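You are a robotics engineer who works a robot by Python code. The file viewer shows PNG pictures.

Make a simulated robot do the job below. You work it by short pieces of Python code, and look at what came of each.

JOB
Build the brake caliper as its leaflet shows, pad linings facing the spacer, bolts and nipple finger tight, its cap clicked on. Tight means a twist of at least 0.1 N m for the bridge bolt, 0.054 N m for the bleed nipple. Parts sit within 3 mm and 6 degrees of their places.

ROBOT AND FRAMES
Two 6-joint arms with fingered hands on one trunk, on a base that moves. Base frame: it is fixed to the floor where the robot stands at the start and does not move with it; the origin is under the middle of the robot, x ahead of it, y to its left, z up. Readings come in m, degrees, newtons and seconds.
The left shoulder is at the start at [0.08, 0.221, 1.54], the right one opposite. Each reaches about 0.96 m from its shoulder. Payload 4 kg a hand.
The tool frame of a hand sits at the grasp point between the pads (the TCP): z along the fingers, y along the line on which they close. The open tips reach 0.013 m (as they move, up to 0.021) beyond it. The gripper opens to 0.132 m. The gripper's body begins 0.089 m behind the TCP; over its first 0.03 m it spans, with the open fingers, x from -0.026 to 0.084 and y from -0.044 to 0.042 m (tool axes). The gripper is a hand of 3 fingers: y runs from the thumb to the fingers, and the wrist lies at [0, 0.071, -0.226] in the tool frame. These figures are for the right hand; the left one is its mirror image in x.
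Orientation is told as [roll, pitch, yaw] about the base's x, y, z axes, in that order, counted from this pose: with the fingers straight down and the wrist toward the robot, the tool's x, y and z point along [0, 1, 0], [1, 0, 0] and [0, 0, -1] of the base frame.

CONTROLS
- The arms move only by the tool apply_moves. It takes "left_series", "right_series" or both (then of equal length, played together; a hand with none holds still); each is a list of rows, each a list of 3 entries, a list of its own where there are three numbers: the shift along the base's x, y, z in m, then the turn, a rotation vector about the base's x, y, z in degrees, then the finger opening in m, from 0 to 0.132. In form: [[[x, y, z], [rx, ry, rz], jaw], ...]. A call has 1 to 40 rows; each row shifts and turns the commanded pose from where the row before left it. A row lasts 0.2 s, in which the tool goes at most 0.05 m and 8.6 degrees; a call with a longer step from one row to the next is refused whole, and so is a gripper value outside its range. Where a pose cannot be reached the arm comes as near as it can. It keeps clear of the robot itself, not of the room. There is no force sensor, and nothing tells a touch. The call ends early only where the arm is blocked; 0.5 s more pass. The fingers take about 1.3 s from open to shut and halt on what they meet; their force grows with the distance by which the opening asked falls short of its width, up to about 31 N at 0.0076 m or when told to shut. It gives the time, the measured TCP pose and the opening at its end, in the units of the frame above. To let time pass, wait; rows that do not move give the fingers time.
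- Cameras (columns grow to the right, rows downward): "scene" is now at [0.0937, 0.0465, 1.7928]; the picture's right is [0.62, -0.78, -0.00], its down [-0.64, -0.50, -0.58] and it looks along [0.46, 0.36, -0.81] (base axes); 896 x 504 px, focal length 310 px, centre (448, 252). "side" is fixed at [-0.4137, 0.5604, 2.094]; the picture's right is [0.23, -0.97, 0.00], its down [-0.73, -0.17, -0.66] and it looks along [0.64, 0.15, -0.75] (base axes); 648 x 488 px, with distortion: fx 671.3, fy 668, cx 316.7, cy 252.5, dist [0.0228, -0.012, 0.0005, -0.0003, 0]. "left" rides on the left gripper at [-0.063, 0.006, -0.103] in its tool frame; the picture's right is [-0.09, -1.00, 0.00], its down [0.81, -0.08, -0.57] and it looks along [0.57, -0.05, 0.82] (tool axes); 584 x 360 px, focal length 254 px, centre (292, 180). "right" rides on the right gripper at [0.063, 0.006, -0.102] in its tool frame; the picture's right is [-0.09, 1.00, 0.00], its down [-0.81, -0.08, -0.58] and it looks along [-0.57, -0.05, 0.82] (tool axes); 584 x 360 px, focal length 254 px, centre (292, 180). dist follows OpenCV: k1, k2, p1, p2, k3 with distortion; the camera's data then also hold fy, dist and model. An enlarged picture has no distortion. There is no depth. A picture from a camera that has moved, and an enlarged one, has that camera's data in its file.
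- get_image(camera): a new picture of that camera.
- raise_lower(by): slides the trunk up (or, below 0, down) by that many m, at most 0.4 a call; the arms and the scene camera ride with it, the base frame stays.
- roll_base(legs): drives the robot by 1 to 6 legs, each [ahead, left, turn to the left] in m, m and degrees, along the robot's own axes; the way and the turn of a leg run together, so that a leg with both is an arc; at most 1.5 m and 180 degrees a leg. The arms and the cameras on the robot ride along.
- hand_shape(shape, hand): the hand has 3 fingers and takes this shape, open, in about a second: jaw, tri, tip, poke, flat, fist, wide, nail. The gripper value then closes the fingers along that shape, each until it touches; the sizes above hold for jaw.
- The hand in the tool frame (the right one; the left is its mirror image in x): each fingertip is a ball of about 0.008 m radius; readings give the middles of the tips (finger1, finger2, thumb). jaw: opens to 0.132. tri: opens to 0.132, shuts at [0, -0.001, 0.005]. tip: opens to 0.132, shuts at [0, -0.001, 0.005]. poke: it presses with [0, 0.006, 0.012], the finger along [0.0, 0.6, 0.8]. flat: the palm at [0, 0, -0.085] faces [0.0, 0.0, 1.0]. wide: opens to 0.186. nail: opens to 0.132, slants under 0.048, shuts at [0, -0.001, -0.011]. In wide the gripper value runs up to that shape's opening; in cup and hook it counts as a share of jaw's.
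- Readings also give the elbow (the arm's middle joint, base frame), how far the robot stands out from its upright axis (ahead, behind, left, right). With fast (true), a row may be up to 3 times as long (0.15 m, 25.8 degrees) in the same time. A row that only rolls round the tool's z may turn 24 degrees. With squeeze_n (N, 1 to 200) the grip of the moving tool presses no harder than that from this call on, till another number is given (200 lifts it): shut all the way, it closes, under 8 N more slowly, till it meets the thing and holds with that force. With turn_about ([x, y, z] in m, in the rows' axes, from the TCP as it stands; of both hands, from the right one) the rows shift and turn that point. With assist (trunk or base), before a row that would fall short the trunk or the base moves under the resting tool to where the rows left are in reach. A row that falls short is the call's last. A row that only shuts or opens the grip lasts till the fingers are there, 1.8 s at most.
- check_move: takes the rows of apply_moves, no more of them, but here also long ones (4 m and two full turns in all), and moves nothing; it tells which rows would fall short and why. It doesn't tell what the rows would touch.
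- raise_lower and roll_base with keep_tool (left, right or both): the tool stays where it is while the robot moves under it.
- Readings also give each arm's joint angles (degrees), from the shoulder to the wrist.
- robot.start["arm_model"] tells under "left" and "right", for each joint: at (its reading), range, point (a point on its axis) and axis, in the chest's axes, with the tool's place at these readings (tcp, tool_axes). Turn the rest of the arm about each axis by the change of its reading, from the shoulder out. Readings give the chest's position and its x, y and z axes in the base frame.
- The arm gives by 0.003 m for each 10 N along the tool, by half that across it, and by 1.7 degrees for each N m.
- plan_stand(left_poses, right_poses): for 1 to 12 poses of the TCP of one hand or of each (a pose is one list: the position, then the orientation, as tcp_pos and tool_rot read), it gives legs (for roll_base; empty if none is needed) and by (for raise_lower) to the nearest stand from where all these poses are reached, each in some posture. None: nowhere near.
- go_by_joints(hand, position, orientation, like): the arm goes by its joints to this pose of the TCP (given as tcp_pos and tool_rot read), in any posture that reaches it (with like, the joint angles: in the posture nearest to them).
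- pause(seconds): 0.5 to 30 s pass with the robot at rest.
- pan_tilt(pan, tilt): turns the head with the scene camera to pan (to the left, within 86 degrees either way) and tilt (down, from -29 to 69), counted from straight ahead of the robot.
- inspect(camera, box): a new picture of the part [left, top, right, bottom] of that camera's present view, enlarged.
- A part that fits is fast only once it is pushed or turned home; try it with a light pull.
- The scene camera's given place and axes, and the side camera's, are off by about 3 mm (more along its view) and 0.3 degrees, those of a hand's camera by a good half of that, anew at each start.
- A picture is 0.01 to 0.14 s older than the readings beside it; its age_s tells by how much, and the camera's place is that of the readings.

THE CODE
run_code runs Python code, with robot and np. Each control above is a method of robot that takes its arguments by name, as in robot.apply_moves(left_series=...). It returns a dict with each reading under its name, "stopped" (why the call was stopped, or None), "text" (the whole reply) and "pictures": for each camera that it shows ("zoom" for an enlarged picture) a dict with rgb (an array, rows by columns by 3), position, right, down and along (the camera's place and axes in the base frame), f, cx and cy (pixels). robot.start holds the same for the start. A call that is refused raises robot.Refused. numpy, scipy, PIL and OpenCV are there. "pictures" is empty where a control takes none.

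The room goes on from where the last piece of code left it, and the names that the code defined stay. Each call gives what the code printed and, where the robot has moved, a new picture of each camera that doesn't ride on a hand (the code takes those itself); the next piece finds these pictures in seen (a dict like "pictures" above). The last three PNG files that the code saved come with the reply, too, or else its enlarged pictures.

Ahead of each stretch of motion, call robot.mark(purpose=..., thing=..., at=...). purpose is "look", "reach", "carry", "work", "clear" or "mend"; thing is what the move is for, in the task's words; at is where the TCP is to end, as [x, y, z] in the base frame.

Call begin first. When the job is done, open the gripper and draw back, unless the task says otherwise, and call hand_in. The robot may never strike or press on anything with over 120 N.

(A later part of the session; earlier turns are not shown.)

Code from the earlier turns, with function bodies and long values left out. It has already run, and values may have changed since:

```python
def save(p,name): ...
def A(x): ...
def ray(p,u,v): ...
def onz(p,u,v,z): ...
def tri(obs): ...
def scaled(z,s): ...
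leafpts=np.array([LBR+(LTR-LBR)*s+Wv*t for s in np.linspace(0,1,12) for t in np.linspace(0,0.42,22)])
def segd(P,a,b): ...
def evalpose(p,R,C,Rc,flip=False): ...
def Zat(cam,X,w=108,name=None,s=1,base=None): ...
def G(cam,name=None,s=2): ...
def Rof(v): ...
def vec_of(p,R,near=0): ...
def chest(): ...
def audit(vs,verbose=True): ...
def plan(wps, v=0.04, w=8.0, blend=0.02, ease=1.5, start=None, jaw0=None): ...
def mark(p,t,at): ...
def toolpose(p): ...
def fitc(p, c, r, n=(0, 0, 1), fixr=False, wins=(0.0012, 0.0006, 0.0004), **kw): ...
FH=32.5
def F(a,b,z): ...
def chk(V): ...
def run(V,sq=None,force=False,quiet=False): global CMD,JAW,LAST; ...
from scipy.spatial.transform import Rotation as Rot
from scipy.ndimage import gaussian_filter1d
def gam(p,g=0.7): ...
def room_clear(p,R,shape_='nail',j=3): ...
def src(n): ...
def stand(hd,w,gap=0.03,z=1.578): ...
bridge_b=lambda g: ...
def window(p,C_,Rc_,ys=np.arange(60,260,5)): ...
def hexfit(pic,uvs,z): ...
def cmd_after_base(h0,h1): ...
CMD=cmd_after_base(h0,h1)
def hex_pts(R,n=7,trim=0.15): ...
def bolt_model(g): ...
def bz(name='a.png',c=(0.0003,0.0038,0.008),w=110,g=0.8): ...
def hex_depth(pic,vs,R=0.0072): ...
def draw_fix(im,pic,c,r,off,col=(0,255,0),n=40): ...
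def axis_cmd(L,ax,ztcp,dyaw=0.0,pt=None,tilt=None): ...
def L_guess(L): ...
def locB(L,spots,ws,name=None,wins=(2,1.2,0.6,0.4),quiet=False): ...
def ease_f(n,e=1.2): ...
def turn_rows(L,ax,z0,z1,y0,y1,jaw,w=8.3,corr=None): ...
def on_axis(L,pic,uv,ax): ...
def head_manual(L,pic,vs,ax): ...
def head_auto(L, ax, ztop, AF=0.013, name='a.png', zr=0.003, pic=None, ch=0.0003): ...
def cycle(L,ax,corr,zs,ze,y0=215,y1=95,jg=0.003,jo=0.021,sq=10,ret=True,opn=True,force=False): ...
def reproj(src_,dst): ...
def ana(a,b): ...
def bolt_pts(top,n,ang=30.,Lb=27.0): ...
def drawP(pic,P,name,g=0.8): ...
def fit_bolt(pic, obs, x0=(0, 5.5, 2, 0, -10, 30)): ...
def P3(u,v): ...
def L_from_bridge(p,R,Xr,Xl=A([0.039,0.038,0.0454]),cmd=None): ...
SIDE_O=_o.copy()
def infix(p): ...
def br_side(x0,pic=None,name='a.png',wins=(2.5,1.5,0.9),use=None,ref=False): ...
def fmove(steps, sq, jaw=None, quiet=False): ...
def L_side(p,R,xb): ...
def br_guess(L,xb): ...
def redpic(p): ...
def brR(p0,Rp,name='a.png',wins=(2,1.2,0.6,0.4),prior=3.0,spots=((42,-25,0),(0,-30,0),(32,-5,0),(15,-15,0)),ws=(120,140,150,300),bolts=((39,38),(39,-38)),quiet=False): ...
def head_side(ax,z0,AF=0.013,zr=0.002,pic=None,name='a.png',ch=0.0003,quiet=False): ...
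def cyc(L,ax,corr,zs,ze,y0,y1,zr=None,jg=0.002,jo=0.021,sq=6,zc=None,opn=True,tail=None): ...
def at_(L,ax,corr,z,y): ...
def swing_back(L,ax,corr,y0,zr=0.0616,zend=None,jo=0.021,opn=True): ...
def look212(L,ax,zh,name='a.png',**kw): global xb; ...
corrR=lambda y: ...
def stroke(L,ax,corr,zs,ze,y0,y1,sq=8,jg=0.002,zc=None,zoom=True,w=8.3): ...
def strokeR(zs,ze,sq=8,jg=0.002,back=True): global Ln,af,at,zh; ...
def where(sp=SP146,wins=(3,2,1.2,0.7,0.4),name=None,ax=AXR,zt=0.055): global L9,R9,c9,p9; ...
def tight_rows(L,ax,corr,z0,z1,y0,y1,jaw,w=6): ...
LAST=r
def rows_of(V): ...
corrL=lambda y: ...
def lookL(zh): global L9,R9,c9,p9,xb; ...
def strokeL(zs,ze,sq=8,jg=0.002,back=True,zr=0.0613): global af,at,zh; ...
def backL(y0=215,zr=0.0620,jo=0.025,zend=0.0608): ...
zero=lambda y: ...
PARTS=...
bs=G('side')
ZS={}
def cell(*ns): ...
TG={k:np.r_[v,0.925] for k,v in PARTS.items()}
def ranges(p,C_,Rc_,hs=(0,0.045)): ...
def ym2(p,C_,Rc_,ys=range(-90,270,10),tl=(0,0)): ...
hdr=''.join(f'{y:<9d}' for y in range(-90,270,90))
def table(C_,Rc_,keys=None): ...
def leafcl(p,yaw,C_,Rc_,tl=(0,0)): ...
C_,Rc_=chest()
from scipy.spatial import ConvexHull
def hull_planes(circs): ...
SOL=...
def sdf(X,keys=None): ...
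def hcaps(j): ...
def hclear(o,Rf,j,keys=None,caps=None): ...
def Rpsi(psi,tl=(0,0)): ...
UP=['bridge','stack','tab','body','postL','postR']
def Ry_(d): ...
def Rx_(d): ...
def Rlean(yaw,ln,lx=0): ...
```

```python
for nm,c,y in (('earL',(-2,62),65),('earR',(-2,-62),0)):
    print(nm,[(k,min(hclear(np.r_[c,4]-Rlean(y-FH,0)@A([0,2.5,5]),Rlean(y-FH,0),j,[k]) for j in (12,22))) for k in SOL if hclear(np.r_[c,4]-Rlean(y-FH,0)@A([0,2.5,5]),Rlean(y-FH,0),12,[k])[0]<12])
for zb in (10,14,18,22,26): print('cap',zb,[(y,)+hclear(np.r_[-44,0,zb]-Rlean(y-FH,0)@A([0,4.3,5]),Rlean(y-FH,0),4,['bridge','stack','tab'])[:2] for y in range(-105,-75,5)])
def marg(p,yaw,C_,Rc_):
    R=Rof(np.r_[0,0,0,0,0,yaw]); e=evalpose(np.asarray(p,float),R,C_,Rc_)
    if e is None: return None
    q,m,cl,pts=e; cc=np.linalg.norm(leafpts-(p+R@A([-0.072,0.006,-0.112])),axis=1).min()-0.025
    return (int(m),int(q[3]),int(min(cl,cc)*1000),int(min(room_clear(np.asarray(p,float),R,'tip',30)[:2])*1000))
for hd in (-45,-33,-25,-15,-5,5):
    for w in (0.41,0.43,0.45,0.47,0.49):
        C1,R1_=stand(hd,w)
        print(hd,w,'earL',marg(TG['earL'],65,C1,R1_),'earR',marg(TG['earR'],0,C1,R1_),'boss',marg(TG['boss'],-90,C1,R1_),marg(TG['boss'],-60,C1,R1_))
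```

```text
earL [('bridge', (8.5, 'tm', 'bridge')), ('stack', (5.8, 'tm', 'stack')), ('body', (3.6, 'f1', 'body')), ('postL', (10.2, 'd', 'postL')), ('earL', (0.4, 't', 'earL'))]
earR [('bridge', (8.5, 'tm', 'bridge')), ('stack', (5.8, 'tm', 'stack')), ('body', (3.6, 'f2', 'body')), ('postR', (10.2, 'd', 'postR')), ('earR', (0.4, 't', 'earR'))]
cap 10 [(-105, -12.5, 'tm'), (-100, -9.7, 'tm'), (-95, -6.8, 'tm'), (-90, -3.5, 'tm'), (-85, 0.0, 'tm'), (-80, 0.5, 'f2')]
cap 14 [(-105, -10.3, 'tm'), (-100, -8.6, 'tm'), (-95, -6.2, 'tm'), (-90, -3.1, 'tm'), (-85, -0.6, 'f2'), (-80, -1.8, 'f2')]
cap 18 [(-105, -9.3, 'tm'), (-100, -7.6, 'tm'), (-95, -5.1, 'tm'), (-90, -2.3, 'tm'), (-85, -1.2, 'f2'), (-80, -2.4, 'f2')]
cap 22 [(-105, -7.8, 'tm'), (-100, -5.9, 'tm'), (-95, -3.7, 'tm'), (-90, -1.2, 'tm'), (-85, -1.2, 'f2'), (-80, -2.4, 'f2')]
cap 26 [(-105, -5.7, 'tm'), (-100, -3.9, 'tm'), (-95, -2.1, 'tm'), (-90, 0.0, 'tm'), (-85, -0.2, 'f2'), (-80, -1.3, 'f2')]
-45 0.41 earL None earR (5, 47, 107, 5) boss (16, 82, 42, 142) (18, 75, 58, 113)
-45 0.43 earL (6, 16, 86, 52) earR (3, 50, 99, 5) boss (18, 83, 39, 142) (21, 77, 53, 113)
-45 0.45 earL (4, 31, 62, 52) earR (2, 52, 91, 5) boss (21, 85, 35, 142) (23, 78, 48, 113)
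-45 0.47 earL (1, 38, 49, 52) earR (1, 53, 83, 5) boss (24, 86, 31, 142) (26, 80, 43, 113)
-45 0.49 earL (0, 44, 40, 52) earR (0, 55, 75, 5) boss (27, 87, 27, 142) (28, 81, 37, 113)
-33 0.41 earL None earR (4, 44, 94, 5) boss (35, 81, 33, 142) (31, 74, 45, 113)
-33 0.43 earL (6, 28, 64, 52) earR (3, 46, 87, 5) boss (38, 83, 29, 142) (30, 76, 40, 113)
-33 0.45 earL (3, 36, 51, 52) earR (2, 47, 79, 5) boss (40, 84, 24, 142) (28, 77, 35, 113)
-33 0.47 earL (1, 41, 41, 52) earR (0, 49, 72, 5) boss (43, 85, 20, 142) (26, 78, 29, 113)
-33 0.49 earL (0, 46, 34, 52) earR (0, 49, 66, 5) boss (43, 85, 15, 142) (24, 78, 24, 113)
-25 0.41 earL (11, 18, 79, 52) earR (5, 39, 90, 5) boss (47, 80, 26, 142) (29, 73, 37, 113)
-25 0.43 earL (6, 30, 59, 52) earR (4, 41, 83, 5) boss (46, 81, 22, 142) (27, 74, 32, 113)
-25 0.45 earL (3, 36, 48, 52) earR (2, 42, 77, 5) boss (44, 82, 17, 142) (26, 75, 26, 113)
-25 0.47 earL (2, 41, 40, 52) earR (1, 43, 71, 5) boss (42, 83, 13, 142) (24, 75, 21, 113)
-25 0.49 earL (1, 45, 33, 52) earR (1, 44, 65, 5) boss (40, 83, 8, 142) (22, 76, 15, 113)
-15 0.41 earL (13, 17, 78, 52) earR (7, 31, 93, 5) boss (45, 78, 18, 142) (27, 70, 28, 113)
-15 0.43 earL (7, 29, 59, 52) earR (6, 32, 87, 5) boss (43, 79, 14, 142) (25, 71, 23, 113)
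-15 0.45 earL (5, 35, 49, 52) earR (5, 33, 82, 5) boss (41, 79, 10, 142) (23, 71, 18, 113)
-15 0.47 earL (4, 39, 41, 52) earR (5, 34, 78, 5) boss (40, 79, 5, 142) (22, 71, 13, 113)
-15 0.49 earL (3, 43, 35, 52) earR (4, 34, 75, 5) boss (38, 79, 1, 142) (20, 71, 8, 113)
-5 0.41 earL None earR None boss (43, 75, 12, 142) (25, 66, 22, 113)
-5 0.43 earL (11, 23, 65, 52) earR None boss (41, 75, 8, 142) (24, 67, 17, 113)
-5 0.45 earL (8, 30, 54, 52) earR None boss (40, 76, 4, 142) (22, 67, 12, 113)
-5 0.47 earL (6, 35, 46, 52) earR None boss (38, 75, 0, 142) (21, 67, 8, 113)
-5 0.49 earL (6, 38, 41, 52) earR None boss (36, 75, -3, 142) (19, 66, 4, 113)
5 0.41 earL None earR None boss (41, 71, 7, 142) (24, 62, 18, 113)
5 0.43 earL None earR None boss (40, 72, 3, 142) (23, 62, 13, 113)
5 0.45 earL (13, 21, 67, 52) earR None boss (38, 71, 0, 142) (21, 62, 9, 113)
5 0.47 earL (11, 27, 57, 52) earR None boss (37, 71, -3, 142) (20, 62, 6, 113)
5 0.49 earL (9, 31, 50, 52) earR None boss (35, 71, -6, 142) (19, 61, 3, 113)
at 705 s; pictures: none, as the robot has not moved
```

```python
for hd,w in ((-33,0.435),(-25,0.43),(-18,0.43)):
    print(hd,w,stand(hd,w)[0].round(3)); table(*stand(hd,w))
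print(robot.check_move(left_series=rows_of(np.array([np.r_[CMD[:3]+[0,0,0.05],CMD[3:],0.03],np.r_[0.56,0.74,1.02,0,0,130,0.03],np.r_[0.36,0.614,0.97,0,0,130,0.03],np.r_[0.36,0.614,0.925,0,0,130,0.03]])))['text'])
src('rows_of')
```

```text
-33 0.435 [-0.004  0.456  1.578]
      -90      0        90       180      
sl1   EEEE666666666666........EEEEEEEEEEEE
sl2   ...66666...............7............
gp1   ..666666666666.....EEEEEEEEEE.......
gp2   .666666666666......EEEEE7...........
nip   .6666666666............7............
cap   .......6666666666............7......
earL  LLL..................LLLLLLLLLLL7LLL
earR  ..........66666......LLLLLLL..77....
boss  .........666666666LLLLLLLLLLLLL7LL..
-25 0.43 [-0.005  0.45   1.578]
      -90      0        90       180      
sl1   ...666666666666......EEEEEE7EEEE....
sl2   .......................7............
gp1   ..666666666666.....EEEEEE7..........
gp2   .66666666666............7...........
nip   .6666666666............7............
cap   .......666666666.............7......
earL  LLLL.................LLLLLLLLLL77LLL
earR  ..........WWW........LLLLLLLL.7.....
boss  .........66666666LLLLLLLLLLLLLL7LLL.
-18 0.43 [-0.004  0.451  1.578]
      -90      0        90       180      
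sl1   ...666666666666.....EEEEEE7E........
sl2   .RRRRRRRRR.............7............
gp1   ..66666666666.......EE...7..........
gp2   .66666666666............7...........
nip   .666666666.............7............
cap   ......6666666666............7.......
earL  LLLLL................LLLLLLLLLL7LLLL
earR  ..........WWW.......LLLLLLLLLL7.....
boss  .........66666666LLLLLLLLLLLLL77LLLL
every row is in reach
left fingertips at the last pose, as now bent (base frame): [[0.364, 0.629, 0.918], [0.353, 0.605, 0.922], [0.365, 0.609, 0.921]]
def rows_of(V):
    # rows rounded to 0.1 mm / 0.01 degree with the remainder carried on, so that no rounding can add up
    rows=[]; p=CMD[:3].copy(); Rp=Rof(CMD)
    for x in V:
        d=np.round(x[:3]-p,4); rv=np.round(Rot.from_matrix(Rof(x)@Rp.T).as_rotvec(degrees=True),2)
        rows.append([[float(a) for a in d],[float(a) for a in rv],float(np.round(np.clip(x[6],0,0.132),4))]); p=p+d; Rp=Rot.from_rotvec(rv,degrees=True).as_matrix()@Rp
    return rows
at 705 s; pictures: scene, side
```

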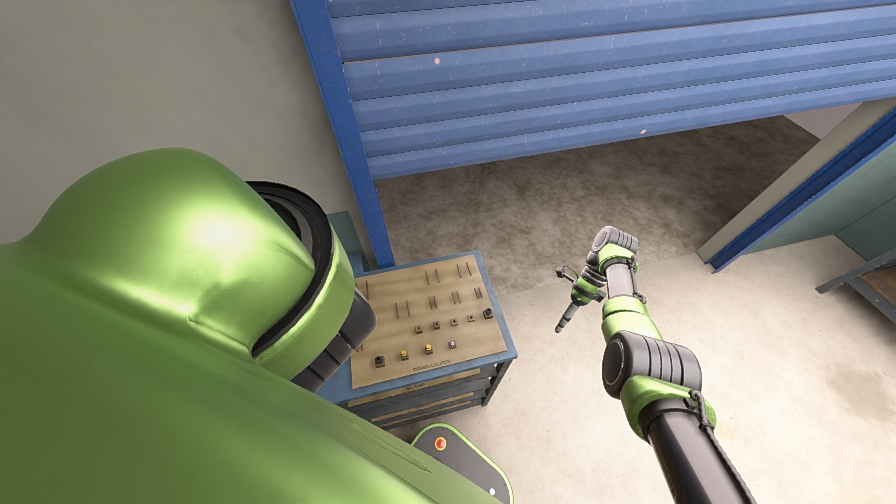

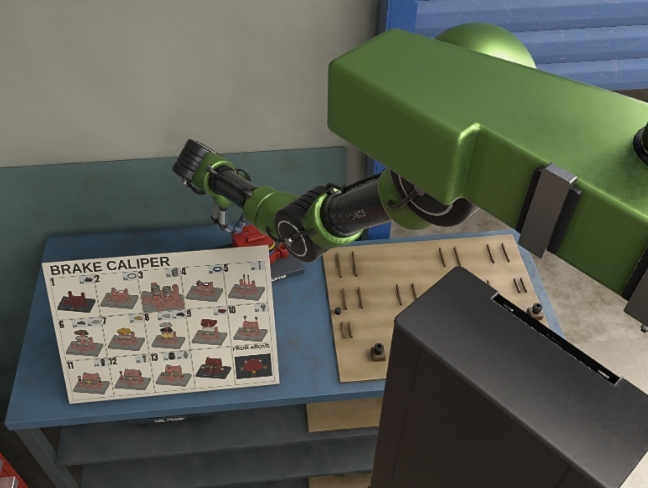

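```python
z=Zat('side',np.r_[PARTS['sl1'],0.918],22,None,1,base=bs); zsl=scaled(z,2); save(gam(zsl,0.5),'a.png')
z=Zat('side',np.r_[PARTS['sl2'],0.918],22,None,1,base=bs); zsl2=scaled(z,2); save(gam(zsl2,0.5),'b.png')
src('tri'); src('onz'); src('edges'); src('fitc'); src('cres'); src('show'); print(SIDE_O)
```

```text
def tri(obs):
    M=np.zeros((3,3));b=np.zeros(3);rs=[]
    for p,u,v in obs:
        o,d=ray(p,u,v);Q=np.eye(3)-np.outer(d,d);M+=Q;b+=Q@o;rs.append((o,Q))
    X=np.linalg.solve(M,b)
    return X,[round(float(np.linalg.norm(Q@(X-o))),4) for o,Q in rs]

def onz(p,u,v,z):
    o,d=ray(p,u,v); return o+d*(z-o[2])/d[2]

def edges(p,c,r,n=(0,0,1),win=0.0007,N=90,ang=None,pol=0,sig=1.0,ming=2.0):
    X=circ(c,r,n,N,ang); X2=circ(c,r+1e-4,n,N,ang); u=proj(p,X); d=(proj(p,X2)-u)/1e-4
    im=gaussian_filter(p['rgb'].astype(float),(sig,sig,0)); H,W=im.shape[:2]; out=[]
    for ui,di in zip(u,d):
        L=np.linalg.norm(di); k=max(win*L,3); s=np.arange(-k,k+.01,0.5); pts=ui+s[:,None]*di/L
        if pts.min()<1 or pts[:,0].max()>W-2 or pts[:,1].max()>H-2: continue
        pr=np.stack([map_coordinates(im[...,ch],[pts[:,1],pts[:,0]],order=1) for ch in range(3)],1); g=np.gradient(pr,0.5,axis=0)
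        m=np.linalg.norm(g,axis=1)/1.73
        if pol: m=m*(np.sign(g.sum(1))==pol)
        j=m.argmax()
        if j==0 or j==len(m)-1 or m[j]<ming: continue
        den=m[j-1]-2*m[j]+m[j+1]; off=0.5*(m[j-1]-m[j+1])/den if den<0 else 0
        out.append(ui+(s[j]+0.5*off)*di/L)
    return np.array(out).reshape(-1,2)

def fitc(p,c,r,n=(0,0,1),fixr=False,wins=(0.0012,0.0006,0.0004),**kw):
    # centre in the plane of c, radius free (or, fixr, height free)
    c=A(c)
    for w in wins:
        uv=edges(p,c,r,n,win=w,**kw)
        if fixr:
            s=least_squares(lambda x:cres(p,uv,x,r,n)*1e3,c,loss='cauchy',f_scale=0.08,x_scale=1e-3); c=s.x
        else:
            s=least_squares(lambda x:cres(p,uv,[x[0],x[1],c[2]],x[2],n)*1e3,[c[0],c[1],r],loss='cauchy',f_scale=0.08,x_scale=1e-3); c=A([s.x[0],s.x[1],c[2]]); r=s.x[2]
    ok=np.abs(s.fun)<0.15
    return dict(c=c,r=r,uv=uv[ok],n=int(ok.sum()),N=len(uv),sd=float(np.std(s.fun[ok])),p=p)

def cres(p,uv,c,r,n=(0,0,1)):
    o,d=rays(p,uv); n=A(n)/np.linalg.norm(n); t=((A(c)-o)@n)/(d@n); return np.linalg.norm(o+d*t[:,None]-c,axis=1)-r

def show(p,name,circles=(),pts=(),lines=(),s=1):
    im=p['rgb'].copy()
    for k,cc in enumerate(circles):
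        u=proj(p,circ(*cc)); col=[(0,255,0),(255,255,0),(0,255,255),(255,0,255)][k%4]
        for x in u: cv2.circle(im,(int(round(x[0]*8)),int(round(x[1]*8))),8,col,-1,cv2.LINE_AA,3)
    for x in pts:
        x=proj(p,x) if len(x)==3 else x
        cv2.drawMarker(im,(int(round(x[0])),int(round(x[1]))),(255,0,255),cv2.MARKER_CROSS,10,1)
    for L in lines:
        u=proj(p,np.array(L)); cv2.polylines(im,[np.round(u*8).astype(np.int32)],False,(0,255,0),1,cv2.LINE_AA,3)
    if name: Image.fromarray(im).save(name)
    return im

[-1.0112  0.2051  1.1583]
at 705 s; pictures: a.png, b.png
```

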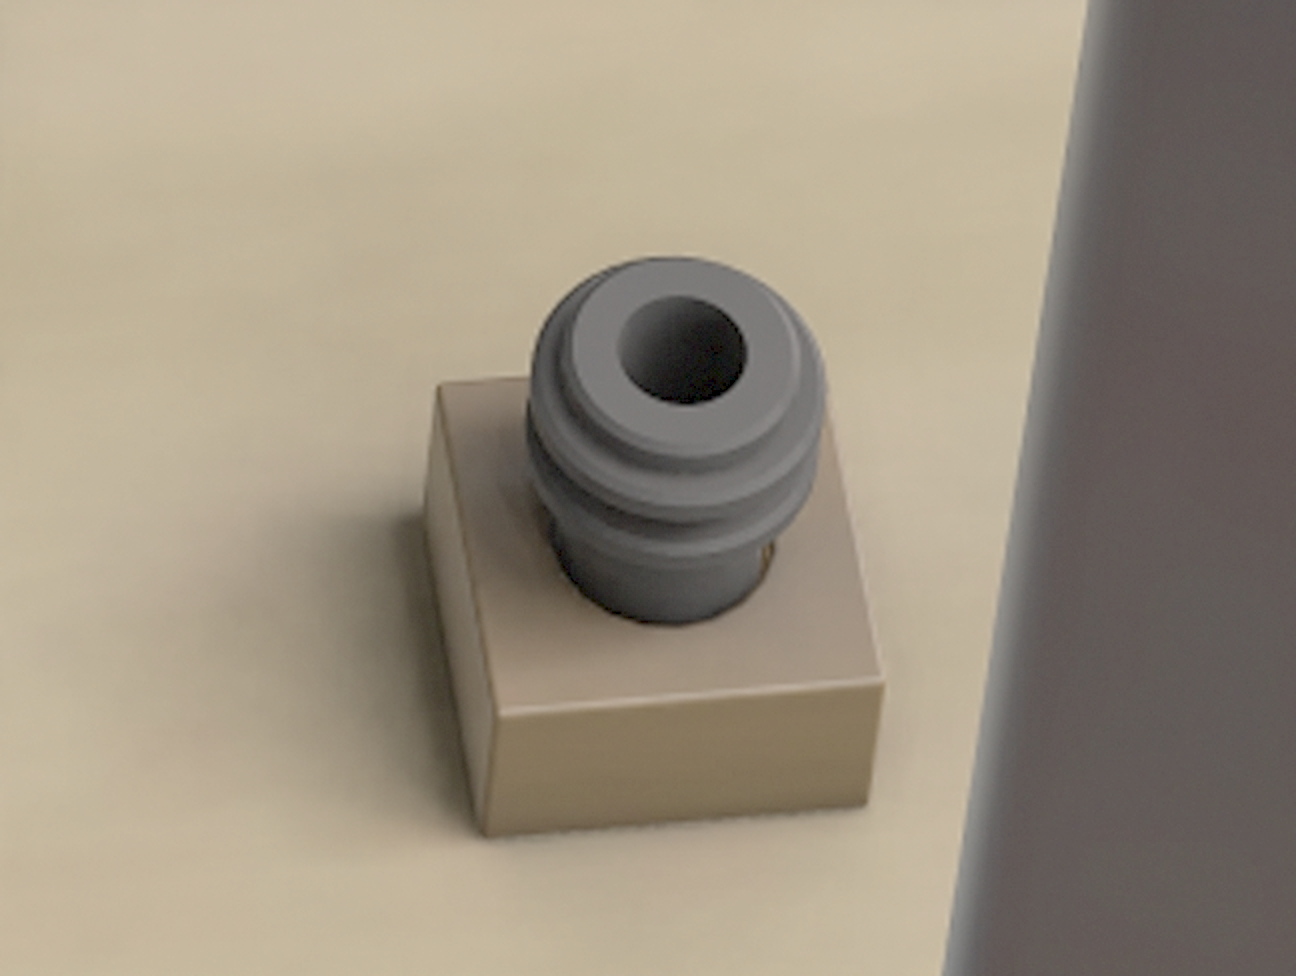

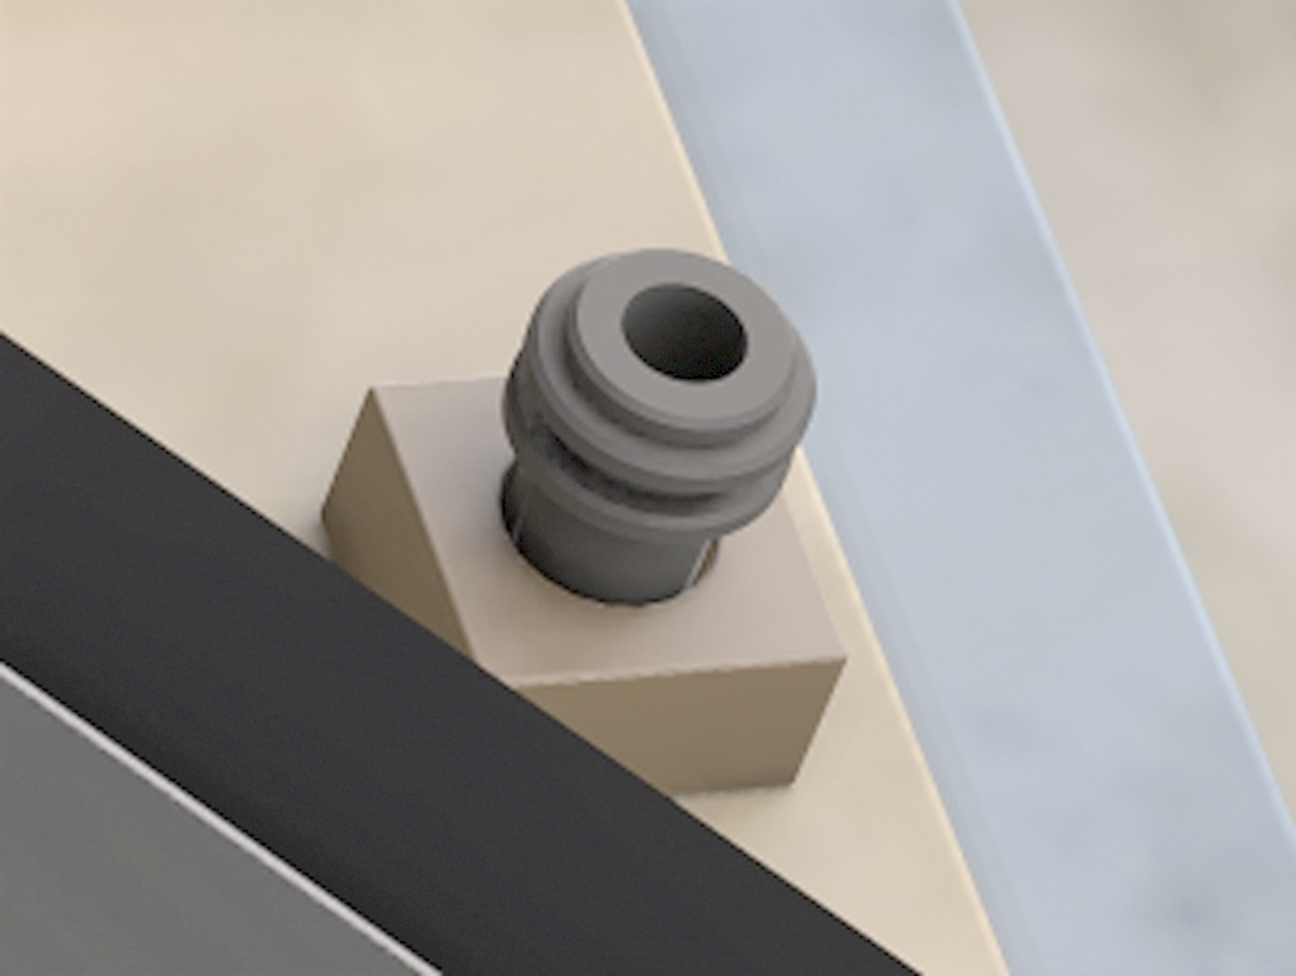

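```python
def z_on_axis(p,u,v,xy):
    o,d=ray(p,u,v); t=((A(xy)-o[:2])@d[:2])/(d[:2]@d[:2]); return (o+d*t)[2]
zm_=0.8875+0.008
b0=onz(zsl,485,836,zm_); b1=onz(zsl,868,805,zm_); zb_=z_on_axis(zsl,500,715,b0[:2]); print('block w',np.linalg.norm(b0-b1),'h',zb_-zm_)
cs=[onz(zsl,*q,zb_) for q in ((500,715),(884,682),(438,383))]; cc=(cs[1]+cs[2])/2; print(cc,np.linalg.norm(cs[0]-cs[2]))
zt_=z_on_axis(zsl,684,349,cc[:2]); print('top',zt_-zm_, onz(zsl,684,349,zt_))
f=fitc(gam(zsl,0.5),onz(zsl,684,349,zt_),0.0043,ming=0.5); print('hole r',f['r'],f['c'])
print('top r',np.linalg.norm(onz(zsl,572,352,zt_)-onz(zsl,797,346,zt_))/2,'ring r',np.linalg.norm(onz(zsl,560,365,zt_-0.002)-onz(zsl,803,355,zt_-0.002))/2,'rib r',np.linalg.norm(onz(zsl,529,400,zt_-0.005)-onz(zsl,828,385,zt_-0.005))/2, 'shank r',np.linalg.norm(onz(zsl,556,535,zb_)-onz(zsl,764,535,zb_))/2,'blockhole',np.linalg.norm(onz(zsl,549,535,zb_)-onz(zsl,776,535,zb_))/2)
dh=ray(zsl,684,349)[1][:2]; dh=dh/np.linalg.norm(dh)
for nm,r_,uv in (('ring',0.0080,(686,457)),('rib1 top',0.0098,(684,508)),('rib1 bot',0.0098,(683,520)),('rib2 top',0.0098,(681,555)),('rib2 bot',0.0098,(680,567))):
    print(nm,round((z_on_axis(zsl,*uv,f['c'][:2]-dh*r_)-zt_)*1000,1))
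X2=onz(zsl2,685,332,zt_); print('sl2 side',X2,'sl1 side',f['c'])
print('scene',onz(ZS['sl1','scene'],434,204,zt_),onz(ZS['sl2','scene'],1342-896,200,zt_),tri([(zsl2,685,332),(ZS['sl2','scene'],1342-896,200)]),tri([(zsl,684,349),(ZS['sl1','scene'],434,204)]))
```

```text
block w 0.0262306284198657 h 0.015111683954737831
[0.3619 0.6134 0.9106] 0.026589672858440383
top 0.03734976850155736 [0.3619 0.6133 0.9328]
hole r 0.004276092270755041 [0.3618 0.6135 0.9328]
top r 0.0075404677366711775 ring r 0.008168453394370239 rib r 0.010076565426864687 shank r 0.007037080788722304 blockhole 0.00767989105307677
ring -0.6
rib1 top -3.9
rib1 bot -5.4
rib2 top -9.6
rib2 bot -11.1
sl2 side [0.5442 0.2986 0.9328] sl1 side [0.3618 0.6135 0.9328]
scene [0.363  0.6135 0.9328] [0.5447 0.3004 0.9328] (array([0.5441, 0.2996, 0.9335]), [0.001, 0.001]) (array([0.3633, 0.6137, 0.931 ]), [0.0003, 0.0003])
at 705 s; pictures: none, as the robot has not moved
```

```python
from scipy.ndimage import maximum_filter1d
C_,Rc_=chest()
def q_at(p,yaw,tl=(0,0),C=None,Rc=None):
    if C is None: C,Rc=chest()
    e=evalpose(np.asarray(p,float),Rof(np.r_[0,0,0,tl,yaw]),C,Rc); return None if e is None else e[0].round(0)
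for y in (10,20,30,40): print(y,[q_at((0.542,0.297,z_),y)[5] for z_ in (0.921,0.96,1.0)])
for xy in ((0.55,0.4),(0.56,0.55),(0.57,0.7),(0.58,0.8),(0.62,0.55),(0.64,0.7)): print(xy,[(y,q_at((*xy,0.99),y)[5]) for y in (0,20,40,60)])
def ease_tilt(V,lim=-111.5,C=None,Rc=None,sm=1.5,keep=(True,True)):
    # lean the hand about the wrist's pitch axis, just enough to keep that joint inside its range
    if C is None: C,Rc=chest()
    need=[];axs=[]
    for v in V:
        R=Rof(v); e=evalpose(v[:3],R,C,Rc); pts=e[3]; fa=pts[5]-pts[3]; ax=np.cross(R[:,2],fa); ax/=np.linalg.norm(ax); best=0
        if e[0][5]<lim:
            for d in np.arange(0.5,40,0.5):
                ok=False
                for s in (1,-1):
                    e2=evalpose(v[:3],Rot.from_rotvec(ax*np.radians(s*d)).as_matrix()@R,C,Rc)
                    if e2 is not None and e2[0][5]>=lim: best=s*d; ok=True; break
                if ok: break
        need.append(best); axs.append(ax)
    need=A(need); sg=np.sign(need[np.abs(need).argmax()]) if np.abs(need).max()>0 else 0
    n=np.abs(need); s_=n.copy()
    for _ in range(30):
        s_=np.maximum(gaussian_filter1d(s_,0.6,mode='constant'),n)
        if keep[0]: s_[0]=n[0]
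        if keep[1]: s_[-1]=n[-1]
    out=V.copy()
    for i,v in enumerate(V): out[i,:6]=vec_of(v[:3],Rot.from_rotvec(axs[i]*np.radians(sg*s_[i])).as_matrix()@Rof(v),v[5])
    return out,s_.round(1)
def steps(V,start=None):
    s=CMD if start is None else start; P=np.vstack([s[:6],V[:,:6]])
    return round(np.linalg.norm(np.diff(P[:,:3],axis=0),axis=1).max(),4),round(max(np.degrees(np.linalg.norm(Rot.from_matrix(Rof(a)@Rof(b).T).as_rotvec())) for a,b in zip(P[1:],P[:-1])),2)
c0=CMD.copy()
V0=np.array([np.r_[c0[:3]+[0,0,z_],c0[3:],j] for z_,j in ((0.005,0.012),(0.010,0.024),(0.020,0.028))])
psl2=A([0.542,0.297,0.922+0.003]); ysl2=30
pg=psl2-Rof(np.r_[0,0,0,0,0,ysl2])@A([0,0.003,0])
V1=plan([(0.565,0.965,1.025,134,0.030,0,0),(0.568,0.90,1.03,130,0.032,0,0),(0.58,0.72,1.02,112,0.034,0,0),(0.56,0.45,0.99,65,0.034,0,0),(pg[0],pg[1],pg[2]+0.034,ysl2,0.034,0,0)],v=0.045,blend=0.03,ease=2.0,start=V0[-1,:6],jaw0=0.028)
V=np.vstack([V0,V1]); V,s_=ease_tilt(V); print(len(V),s_,steps(V),audit(V),chk(V))
```

```text
10 [np.float64(-113.0), np.float64(-119.0), np.float64(-125.0)]
20 [np.float64(-109.0), np.float64(-115.0), np.float64(-121.0)]
30 [np.float64(-105.0), np.float64(-111.0), np.float64(-116.0)]
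40 [np.float64(-100.0), np.float64(-106.0), np.float64(-111.0)]
(0.55, 0.4) [(0, np.float64(-134.0)), (20, np.float64(-127.0)), (40, np.float64(-119.0)), (60, np.float64(-108.0))]
(0.56, 0.55) [(0, np.float64(-137.0)), (20, np.float64(-135.0)), (40, np.float64(-129.0)), (60, np.float64(-121.0))]
(0.57, 0.7) [(0, np.float64(-132.0)), (20, np.float64(-134.0)), (40, np.float64(-133.0)), (60, np.float64(-128.0))]
(0.58, 0.8) [(0, np.float64(-125.0)), (20, np.float64(-129.0)), (40, np.float64(-130.0)), (60, np.float64(-127.0))]
(0.62, 0.55) [(0, np.float64(-133.0)), (20, np.float64(-132.0)), (40, np.float64(-126.0)), (60, np.float64(-118.0))]
(0.64, 0.7) [(0, np.float64(-127.0)), (20, np.float64(-129.0)), (40, np.float64(-127.0)), (60, np.float64(-122.0))]
22 [0. 0. 0. 0. 0. 0. 0. 0. 0. 0. 0. 0. 0. 0. 0. 0. 0. 0. 0. 0. 0. 0.] (np.float64(0.0428), np.float64(7.61)) {'joint': (4.424, 20), 'elbow': (48.811, 0), 'leaf': (0.054, 5), 'camleaf': (0.215, 7), 'post': (0.025, 10), 'wall': (0.031, 0)} ok
at 705 s; pictures: scene, side
```

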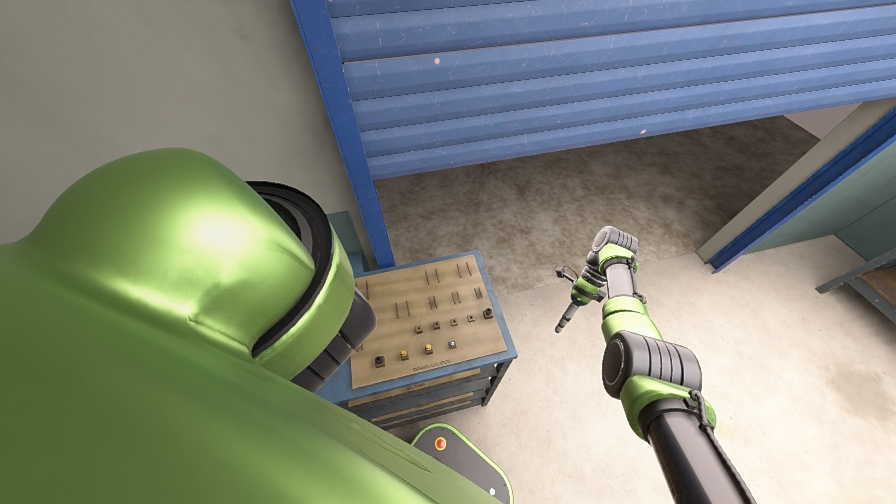

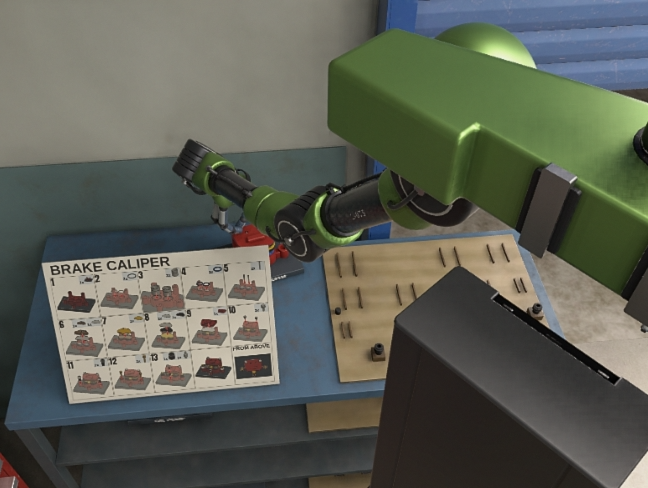

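```python
def qq(p,y,C,Rc):
    q=q_at(p,y,C=C,Rc=Rc); return None if q is None else (int(q[3]),int(q[5]))
for hd,w in ((-33,0.373),(-33,0.35),(-33,0.42),(-25,0.40),(-25,0.415),(-18,0.41),(-18,0.42),(-12,0.425)):
    C1,R1_=stand(hd,w)
    print(hd,w,'earR y0',[qq(TG['earR']-Rlean(0,0)@A([0,0.003,0])+[0,0,h],0,C1,R1_) for h in (-0.003,0.026,0.045)],'y-6',[qq(TG['earR']+[0,0,h],-6,C1,R1_) for h in (0.026,0.045)],'| earL',[qq(TG['earL']-Rlean(65,0)@A([0,0.003,0])+[0,0,h],65,C1,R1_) for h in (-0.003,0.026,0.05)])
```

```text
-33 0.373 earR y0 [(39, -106), (49, -113), (54, -116)] y-6 [(50, -111), (55, -114)] | earL [None, None, (32, -115)]
-33 0.35 earR y0 [(35, -104), (46, -111), (51, -114)] y-6 [(47, -109), (52, -112)] | earL [None, None, None]
-33 0.42 earR y0 [(45, -111), (54, -117), (58, -120)] y-6 [(54, -115), (59, -118)] | earL [(24, -106), (39, -116), (47, -121)]
-25 0.4 earR y0 [(39, -109), (49, -115), (54, -119)] y-6 [(49, -113), (54, -117)] | earL [None, (35, -113), (43, -120)]
-25 0.415 earR y0 [(41, -110), (50, -116), (55, -120)] y-6 [(50, -114), (55, -118)] | earL [(24, -105), (39, -115), (47, -121)]
-18 0.41 earR y0 [(35, -108), (46, -115), (51, -119)] y-6 [(46, -114), (51, -117)] | earL [(20, -103), (38, -114), (46, -120)]
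-18 0.42 earR y0 [(36, -109), (46, -116), (52, -120)] y-6 [(47, -114), (52, -118)] | earL [(26, -106), (41, -115), (48, -121)]
-12 0.425 earR y0 [(29, -106), (42, -115), (48, -119)] y-6 [(42, -113), (48, -117)] | earL [(27, -106), (41, -115), (48, -120)]
at 705 s; pictures: none, as the robot has not moved
```

```python
def qq(p,y,C,Rc,R=None):
    R=Rlean(y,0) if R is None else R
    e=evalpose(np.asarray(p),R,C,Rc); return None if e is None else (int(e[0][3]),int(e[0][5]),int(e[2]*1000))
for z_ in (1.587,1.55,1.52,1.49):
  for hd,w in ((-33,0.33),(-33,0.373),(-33,0.40),(-25,0.39),(-15,0.39)):
    C1,R1_=stand(hd,w,z=z_)
    print(z_,hd,w,'earR',[qq(TG['earR']-Rlean(0,0)@A([0,0.003,0])+[0,0,h],0,C1,R1_) for h in (-0.003,0.032)],'| earL',[qq(TG['earL']-Rlean(65,0)@A([0,0.003,0])+[0,0,h],65,C1,R1_) for h in (-0.003,0.032,0.05)],'boss',qq(TG['boss'],-85,C1,R1_))
```

```text
1.587 -33 0.33 earR [(22, -96, 134), (41, -107, 129)] | earL [None, None, None] boss (72, -59, 50)
1.587 -33 0.373 earR [(35, -103, 112), (48, -112, 113)] | earL [None, None, (26, -111, 101)] boss (76, -63, 43)
1.587 -33 0.4 earR [(39, -106, 101), (51, -114, 103)] | earL [None, (30, -111, 82), (38, -117, 81)] boss (78, -65, 38)
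1.587 -25 0.39 earR [(33, -105, 102), (46, -113, 101)] | earL [None, (28, -110, 84), (37, -116, 82)] boss (76, -67, 34)
1.587 -15 0.39 earR [(22, -101, 109), (41, -112, 100)] | earL [None, (29, -110, 80), (37, -115, 79)] boss (74, -69, 26)
1.55 -33 0.33 earR [(41, -108, 110), (51, -115, 114)] | earL [None, None, (17, -111, 106)] boss (79, -65, 48)
1.55 -33 0.373 earR [(48, -112, 93), (57, -119, 97)] | earL [None, (35, -117, 64), (42, -122, 65)] boss (83, -68, 41)
1.55 -33 0.4 earR [(51, -114, 82), (59, -121, 86)] | earL [(31, -112, 49), (44, -121, 48), (49, -125, 51)] boss (85, -70, 36)
1.55 -25 0.39 earR [(47, -114, 78), (56, -120, 82)] | earL [(30, -111, 50), (43, -120, 48), (48, -124, 51)] boss (83, -72, 31)
1.55 -15 0.39 earR [(41, -113, 73), (51, -120, 76)] | earL [(30, -110, 47), (44, -120, 46), (48, -123, 49)] boss (81, -74, 22)
1.52 -33 0.33 earR [(50, -114, 100), (58, -120, 104)] | earL [None, (27, -116, 71), (35, -122, 68)] boss (84, -69, 47)
1.52 -33 0.373 earR [(56, -118, 83), (63, -123, 87)] | earL [(33, -116, 37), (45, -124, 37), (49, -128, 40)] boss (88, -72, 40)
1.52 -33 0.4 earR [(58, -120, 72), (65, -125, 76)] | earL [(43, -120, 19), (52, -127, 23), (56, -130, 27)] boss (90, -74, 35)
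1.52 -25 0.39 earR [(55, -120, 66), (62, -125, 70)] | earL [(42, -119, 19), (51, -126, 24), (55, -130, 29)] boss (89, -76, 29)
1.52 -15 0.39 earR [(50, -119, 57), (58, -125, 61)] | earL [(42, -119, 17), (51, -126, 23), (55, -129, 28)] boss (87, -79, 21)
1.49 -33 0.33 earR [(57, -119, 94), (63, -124, 97)] | earL [(24, -115, 46), (38, -125, 40), (43, -128, 42)] boss (89, -73, 46)
1.49 -33 0.373 earR [(62, -123, 78), (68, -128, 80)] | earL [(44, -123, 7), (52, -130, 13), (55, -133, 17)] boss (93, -77, 39)
1.49 -33 0.4 earR [(64, -125, 67), (70, -130, 69)] | earL [(51, -126, -6), (58, -133, 0), (61, -136, 5)] boss (95, -79, 34)
1.49 -25 0.39 earR [(61, -125, 58), (67, -130, 62)] | earL [(50, -125, -5), (57, -132, 2), (60, -135, 7)] boss (93, -80, 29)
1.49 -15 0.39 earR [(57, -125, 46), (63, -130, 50)] | earL [(50, -125, -6), (57, -131, 1), (60, -134, 7)] boss (91, -83, 20)
at 705 s; pictures: none, as the robot has not moved
```

```python
for lx in (-5,-8):
  print('lx',lx,[(nm,[min(hclear(np.r_[c,3]-Rlean(y-FH,0,lx)@A([0,3,5]),Rlean(y-FH,0,lx),j,[k])[0] for j in (14,24)) for k in ('bridge','stack','body')]) for nm,c,y in (('earL',(-2,62),65),('earL',(-2,62),60),('earR',(-2,-62),0),('earR',(-2,-62),-4))])
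  for hd,w in ((-33,0.373),(-33,0.39),(-33,0.405),(-25,0.39)):
    C1,R1_=stand(hd,w)
    print(hd,w,'earR',[qq(TG['earR']-Rlean(0,0)@A([0,0.003,0])+[0,0,h],0,C1,R1_,Rlean(0,0,lx)) for h in (-0.003,0.028,0.052)],'| earL',[qq(TG['earL']-Rlean(65,0)@A([0,0.003,0])+[0,0,h],65,C1,R1_,Rlean(65,0,lx)) for h in (-0.003,0.008,0.028,0.052)])
```

```text
lx -5 [('earL', [10.5, 5.8, 3.2]), ('earL', [7.7, 7.5, 2.4]), ('earR', [10.5, 5.8, 3.2]), ('earR', [9.1, 4.4, 1.7])]
-33 0.373 earR [(48, -106, 91), (56, -112, 96), (62, -116, 101)] | earL [(18, -99, 75), (28, -105, 67), (38, -111, 65), (45, -117, 68)]
-33 0.39 earR [(50, -107, 85), (58, -113, 90), (63, -117, 95)] | earL [(30, -104, 57), (35, -108, 55), (43, -113, 56), (50, -118, 61)]
-33 0.405 earR [(52, -108, 80), (59, -114, 85), (65, -118, 90)] | earL [(36, -107, 47), (40, -110, 47), (47, -115, 50), (53, -120, 56)]
-25 0.39 earR [(47, -107, 78), (56, -113, 83), (61, -118, 88)] | earL [(33, -105, 51), (38, -108, 50), (45, -113, 52), (51, -119, 58)]
lx -8 [('earL', [9.8, 5.9, 3.2]), ('earL', [7.1, 7.6, 2.5]), ('earR', [9.8, 5.9, 3.2]), ('earR', [10.5, 4.5, 1.7])]
-33 0.373 earR [(52, -105, 83), (60, -111, 89), (65, -115, 95)] | earL [(33, -103, 51), (38, -106, 51), (45, -111, 53), (51, -116, 59)]
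-33 0.39 earR [(54, -106, 77), (62, -112, 83), (67, -116, 89)] | earL [(39, -106, 42), (43, -108, 43), (49, -113, 46), (55, -118, 53)]
-33 0.405 earR [(56, -107, 72), (63, -113, 78), (68, -117, 84)] | earL [(43, -107, 35), (47, -110, 37), (52, -114, 41), (58, -119, 49)]
-25 0.39 earR [(52, -106, 70), (60, -112, 76), (65, -117, 82)] | earL [(41, -106, 37), (44, -109, 39), (50, -113, 43), (56, -118, 51)]
at 705 s; pictures: none, as the robot has not moved
```

```python
def cv(p,R,near): return vec_of(np.asarray(p,float),R,near)
def wpv(v,j): return (v[0],v[1],v[2],v[5],j,v[3],v[4])
LX=-6; PSL=A([0,0.0032,0.0045])
Rg=Rlean(ysl2,0,LX); hc=A([0.542,0.297,0.925-0.0065]); vg=cv(hc-Rg@PSL+[0,0,0.003],Rg,ysl2); va=vg.copy(); va[2]+=0.032
V1=plan([(0.565,0.965,1.025,134,0.030,0,0),(0.568,0.90,1.03,130,0.032,0,0),(0.58,0.72,1.02,112,0.034,0,0),(0.56,0.45,0.99,65,0.034,va[3]/2,va[4]/2),wpv(va,0.034)],v=0.045,blend=0.03,ease=2.0,start=V0[-1,:6],jaw0=0.028)
V=np.vstack([V0,V1]); V,s_=ease_tilt(V); print(len(V),s_.max(),steps(V),audit(V),chk(V))
mark('clear','bridge bolt',V0[-1]); run(V[:3],sq=8,force=True,quiet=True); print(LAST['left_fingertips'])
mark('reach','guide sleeve',vg); r=run(V[3:],sq=8)
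b=G('left'); pT,RT=toolpose(b); ct=RT.T@(A([0.542,0.297,0.925])-pT); print(ct*1000)
z1=bz('a.png',c=ct+[0,0,0.008],w=130,g=0.5); save(scaled(b,2),'b.png')
zn=Zat('side',F(0.0,0.0,0.02),w=108,s=2); save(gam(zn,0.8),'c.png'); s_bolts=zn
```

```text
22 0.0 (np.float64(0.0428), np.float64(7.61)) {'joint': (6.194, 12), 'elbow': (48.811, 0), 'leaf': (0.054, 5), 'camleaf': (0.215, 7), 'post': (0.026, 10), 'wall': (0.031, 0)} ok
[[-0.012, 0.0229, 0.0054], [0.0121, 0.0224, 0.0061], [0.0006, -0.0235, 0.003]]
t 710.9 stop None | tcp [0.5408 0.293  0.9546] tilt [ 3.16 -4.87] yaw 30.02 | meas-cmd mm [ 2.  -2.2 -3. ] [0.16 0.32 0.02] | open 0.0326 trunk 1.5776
[ 0.964  -0.7013 28.3617]
at 711 s; pictures: scene, side, a.png, b.png, c.png
```

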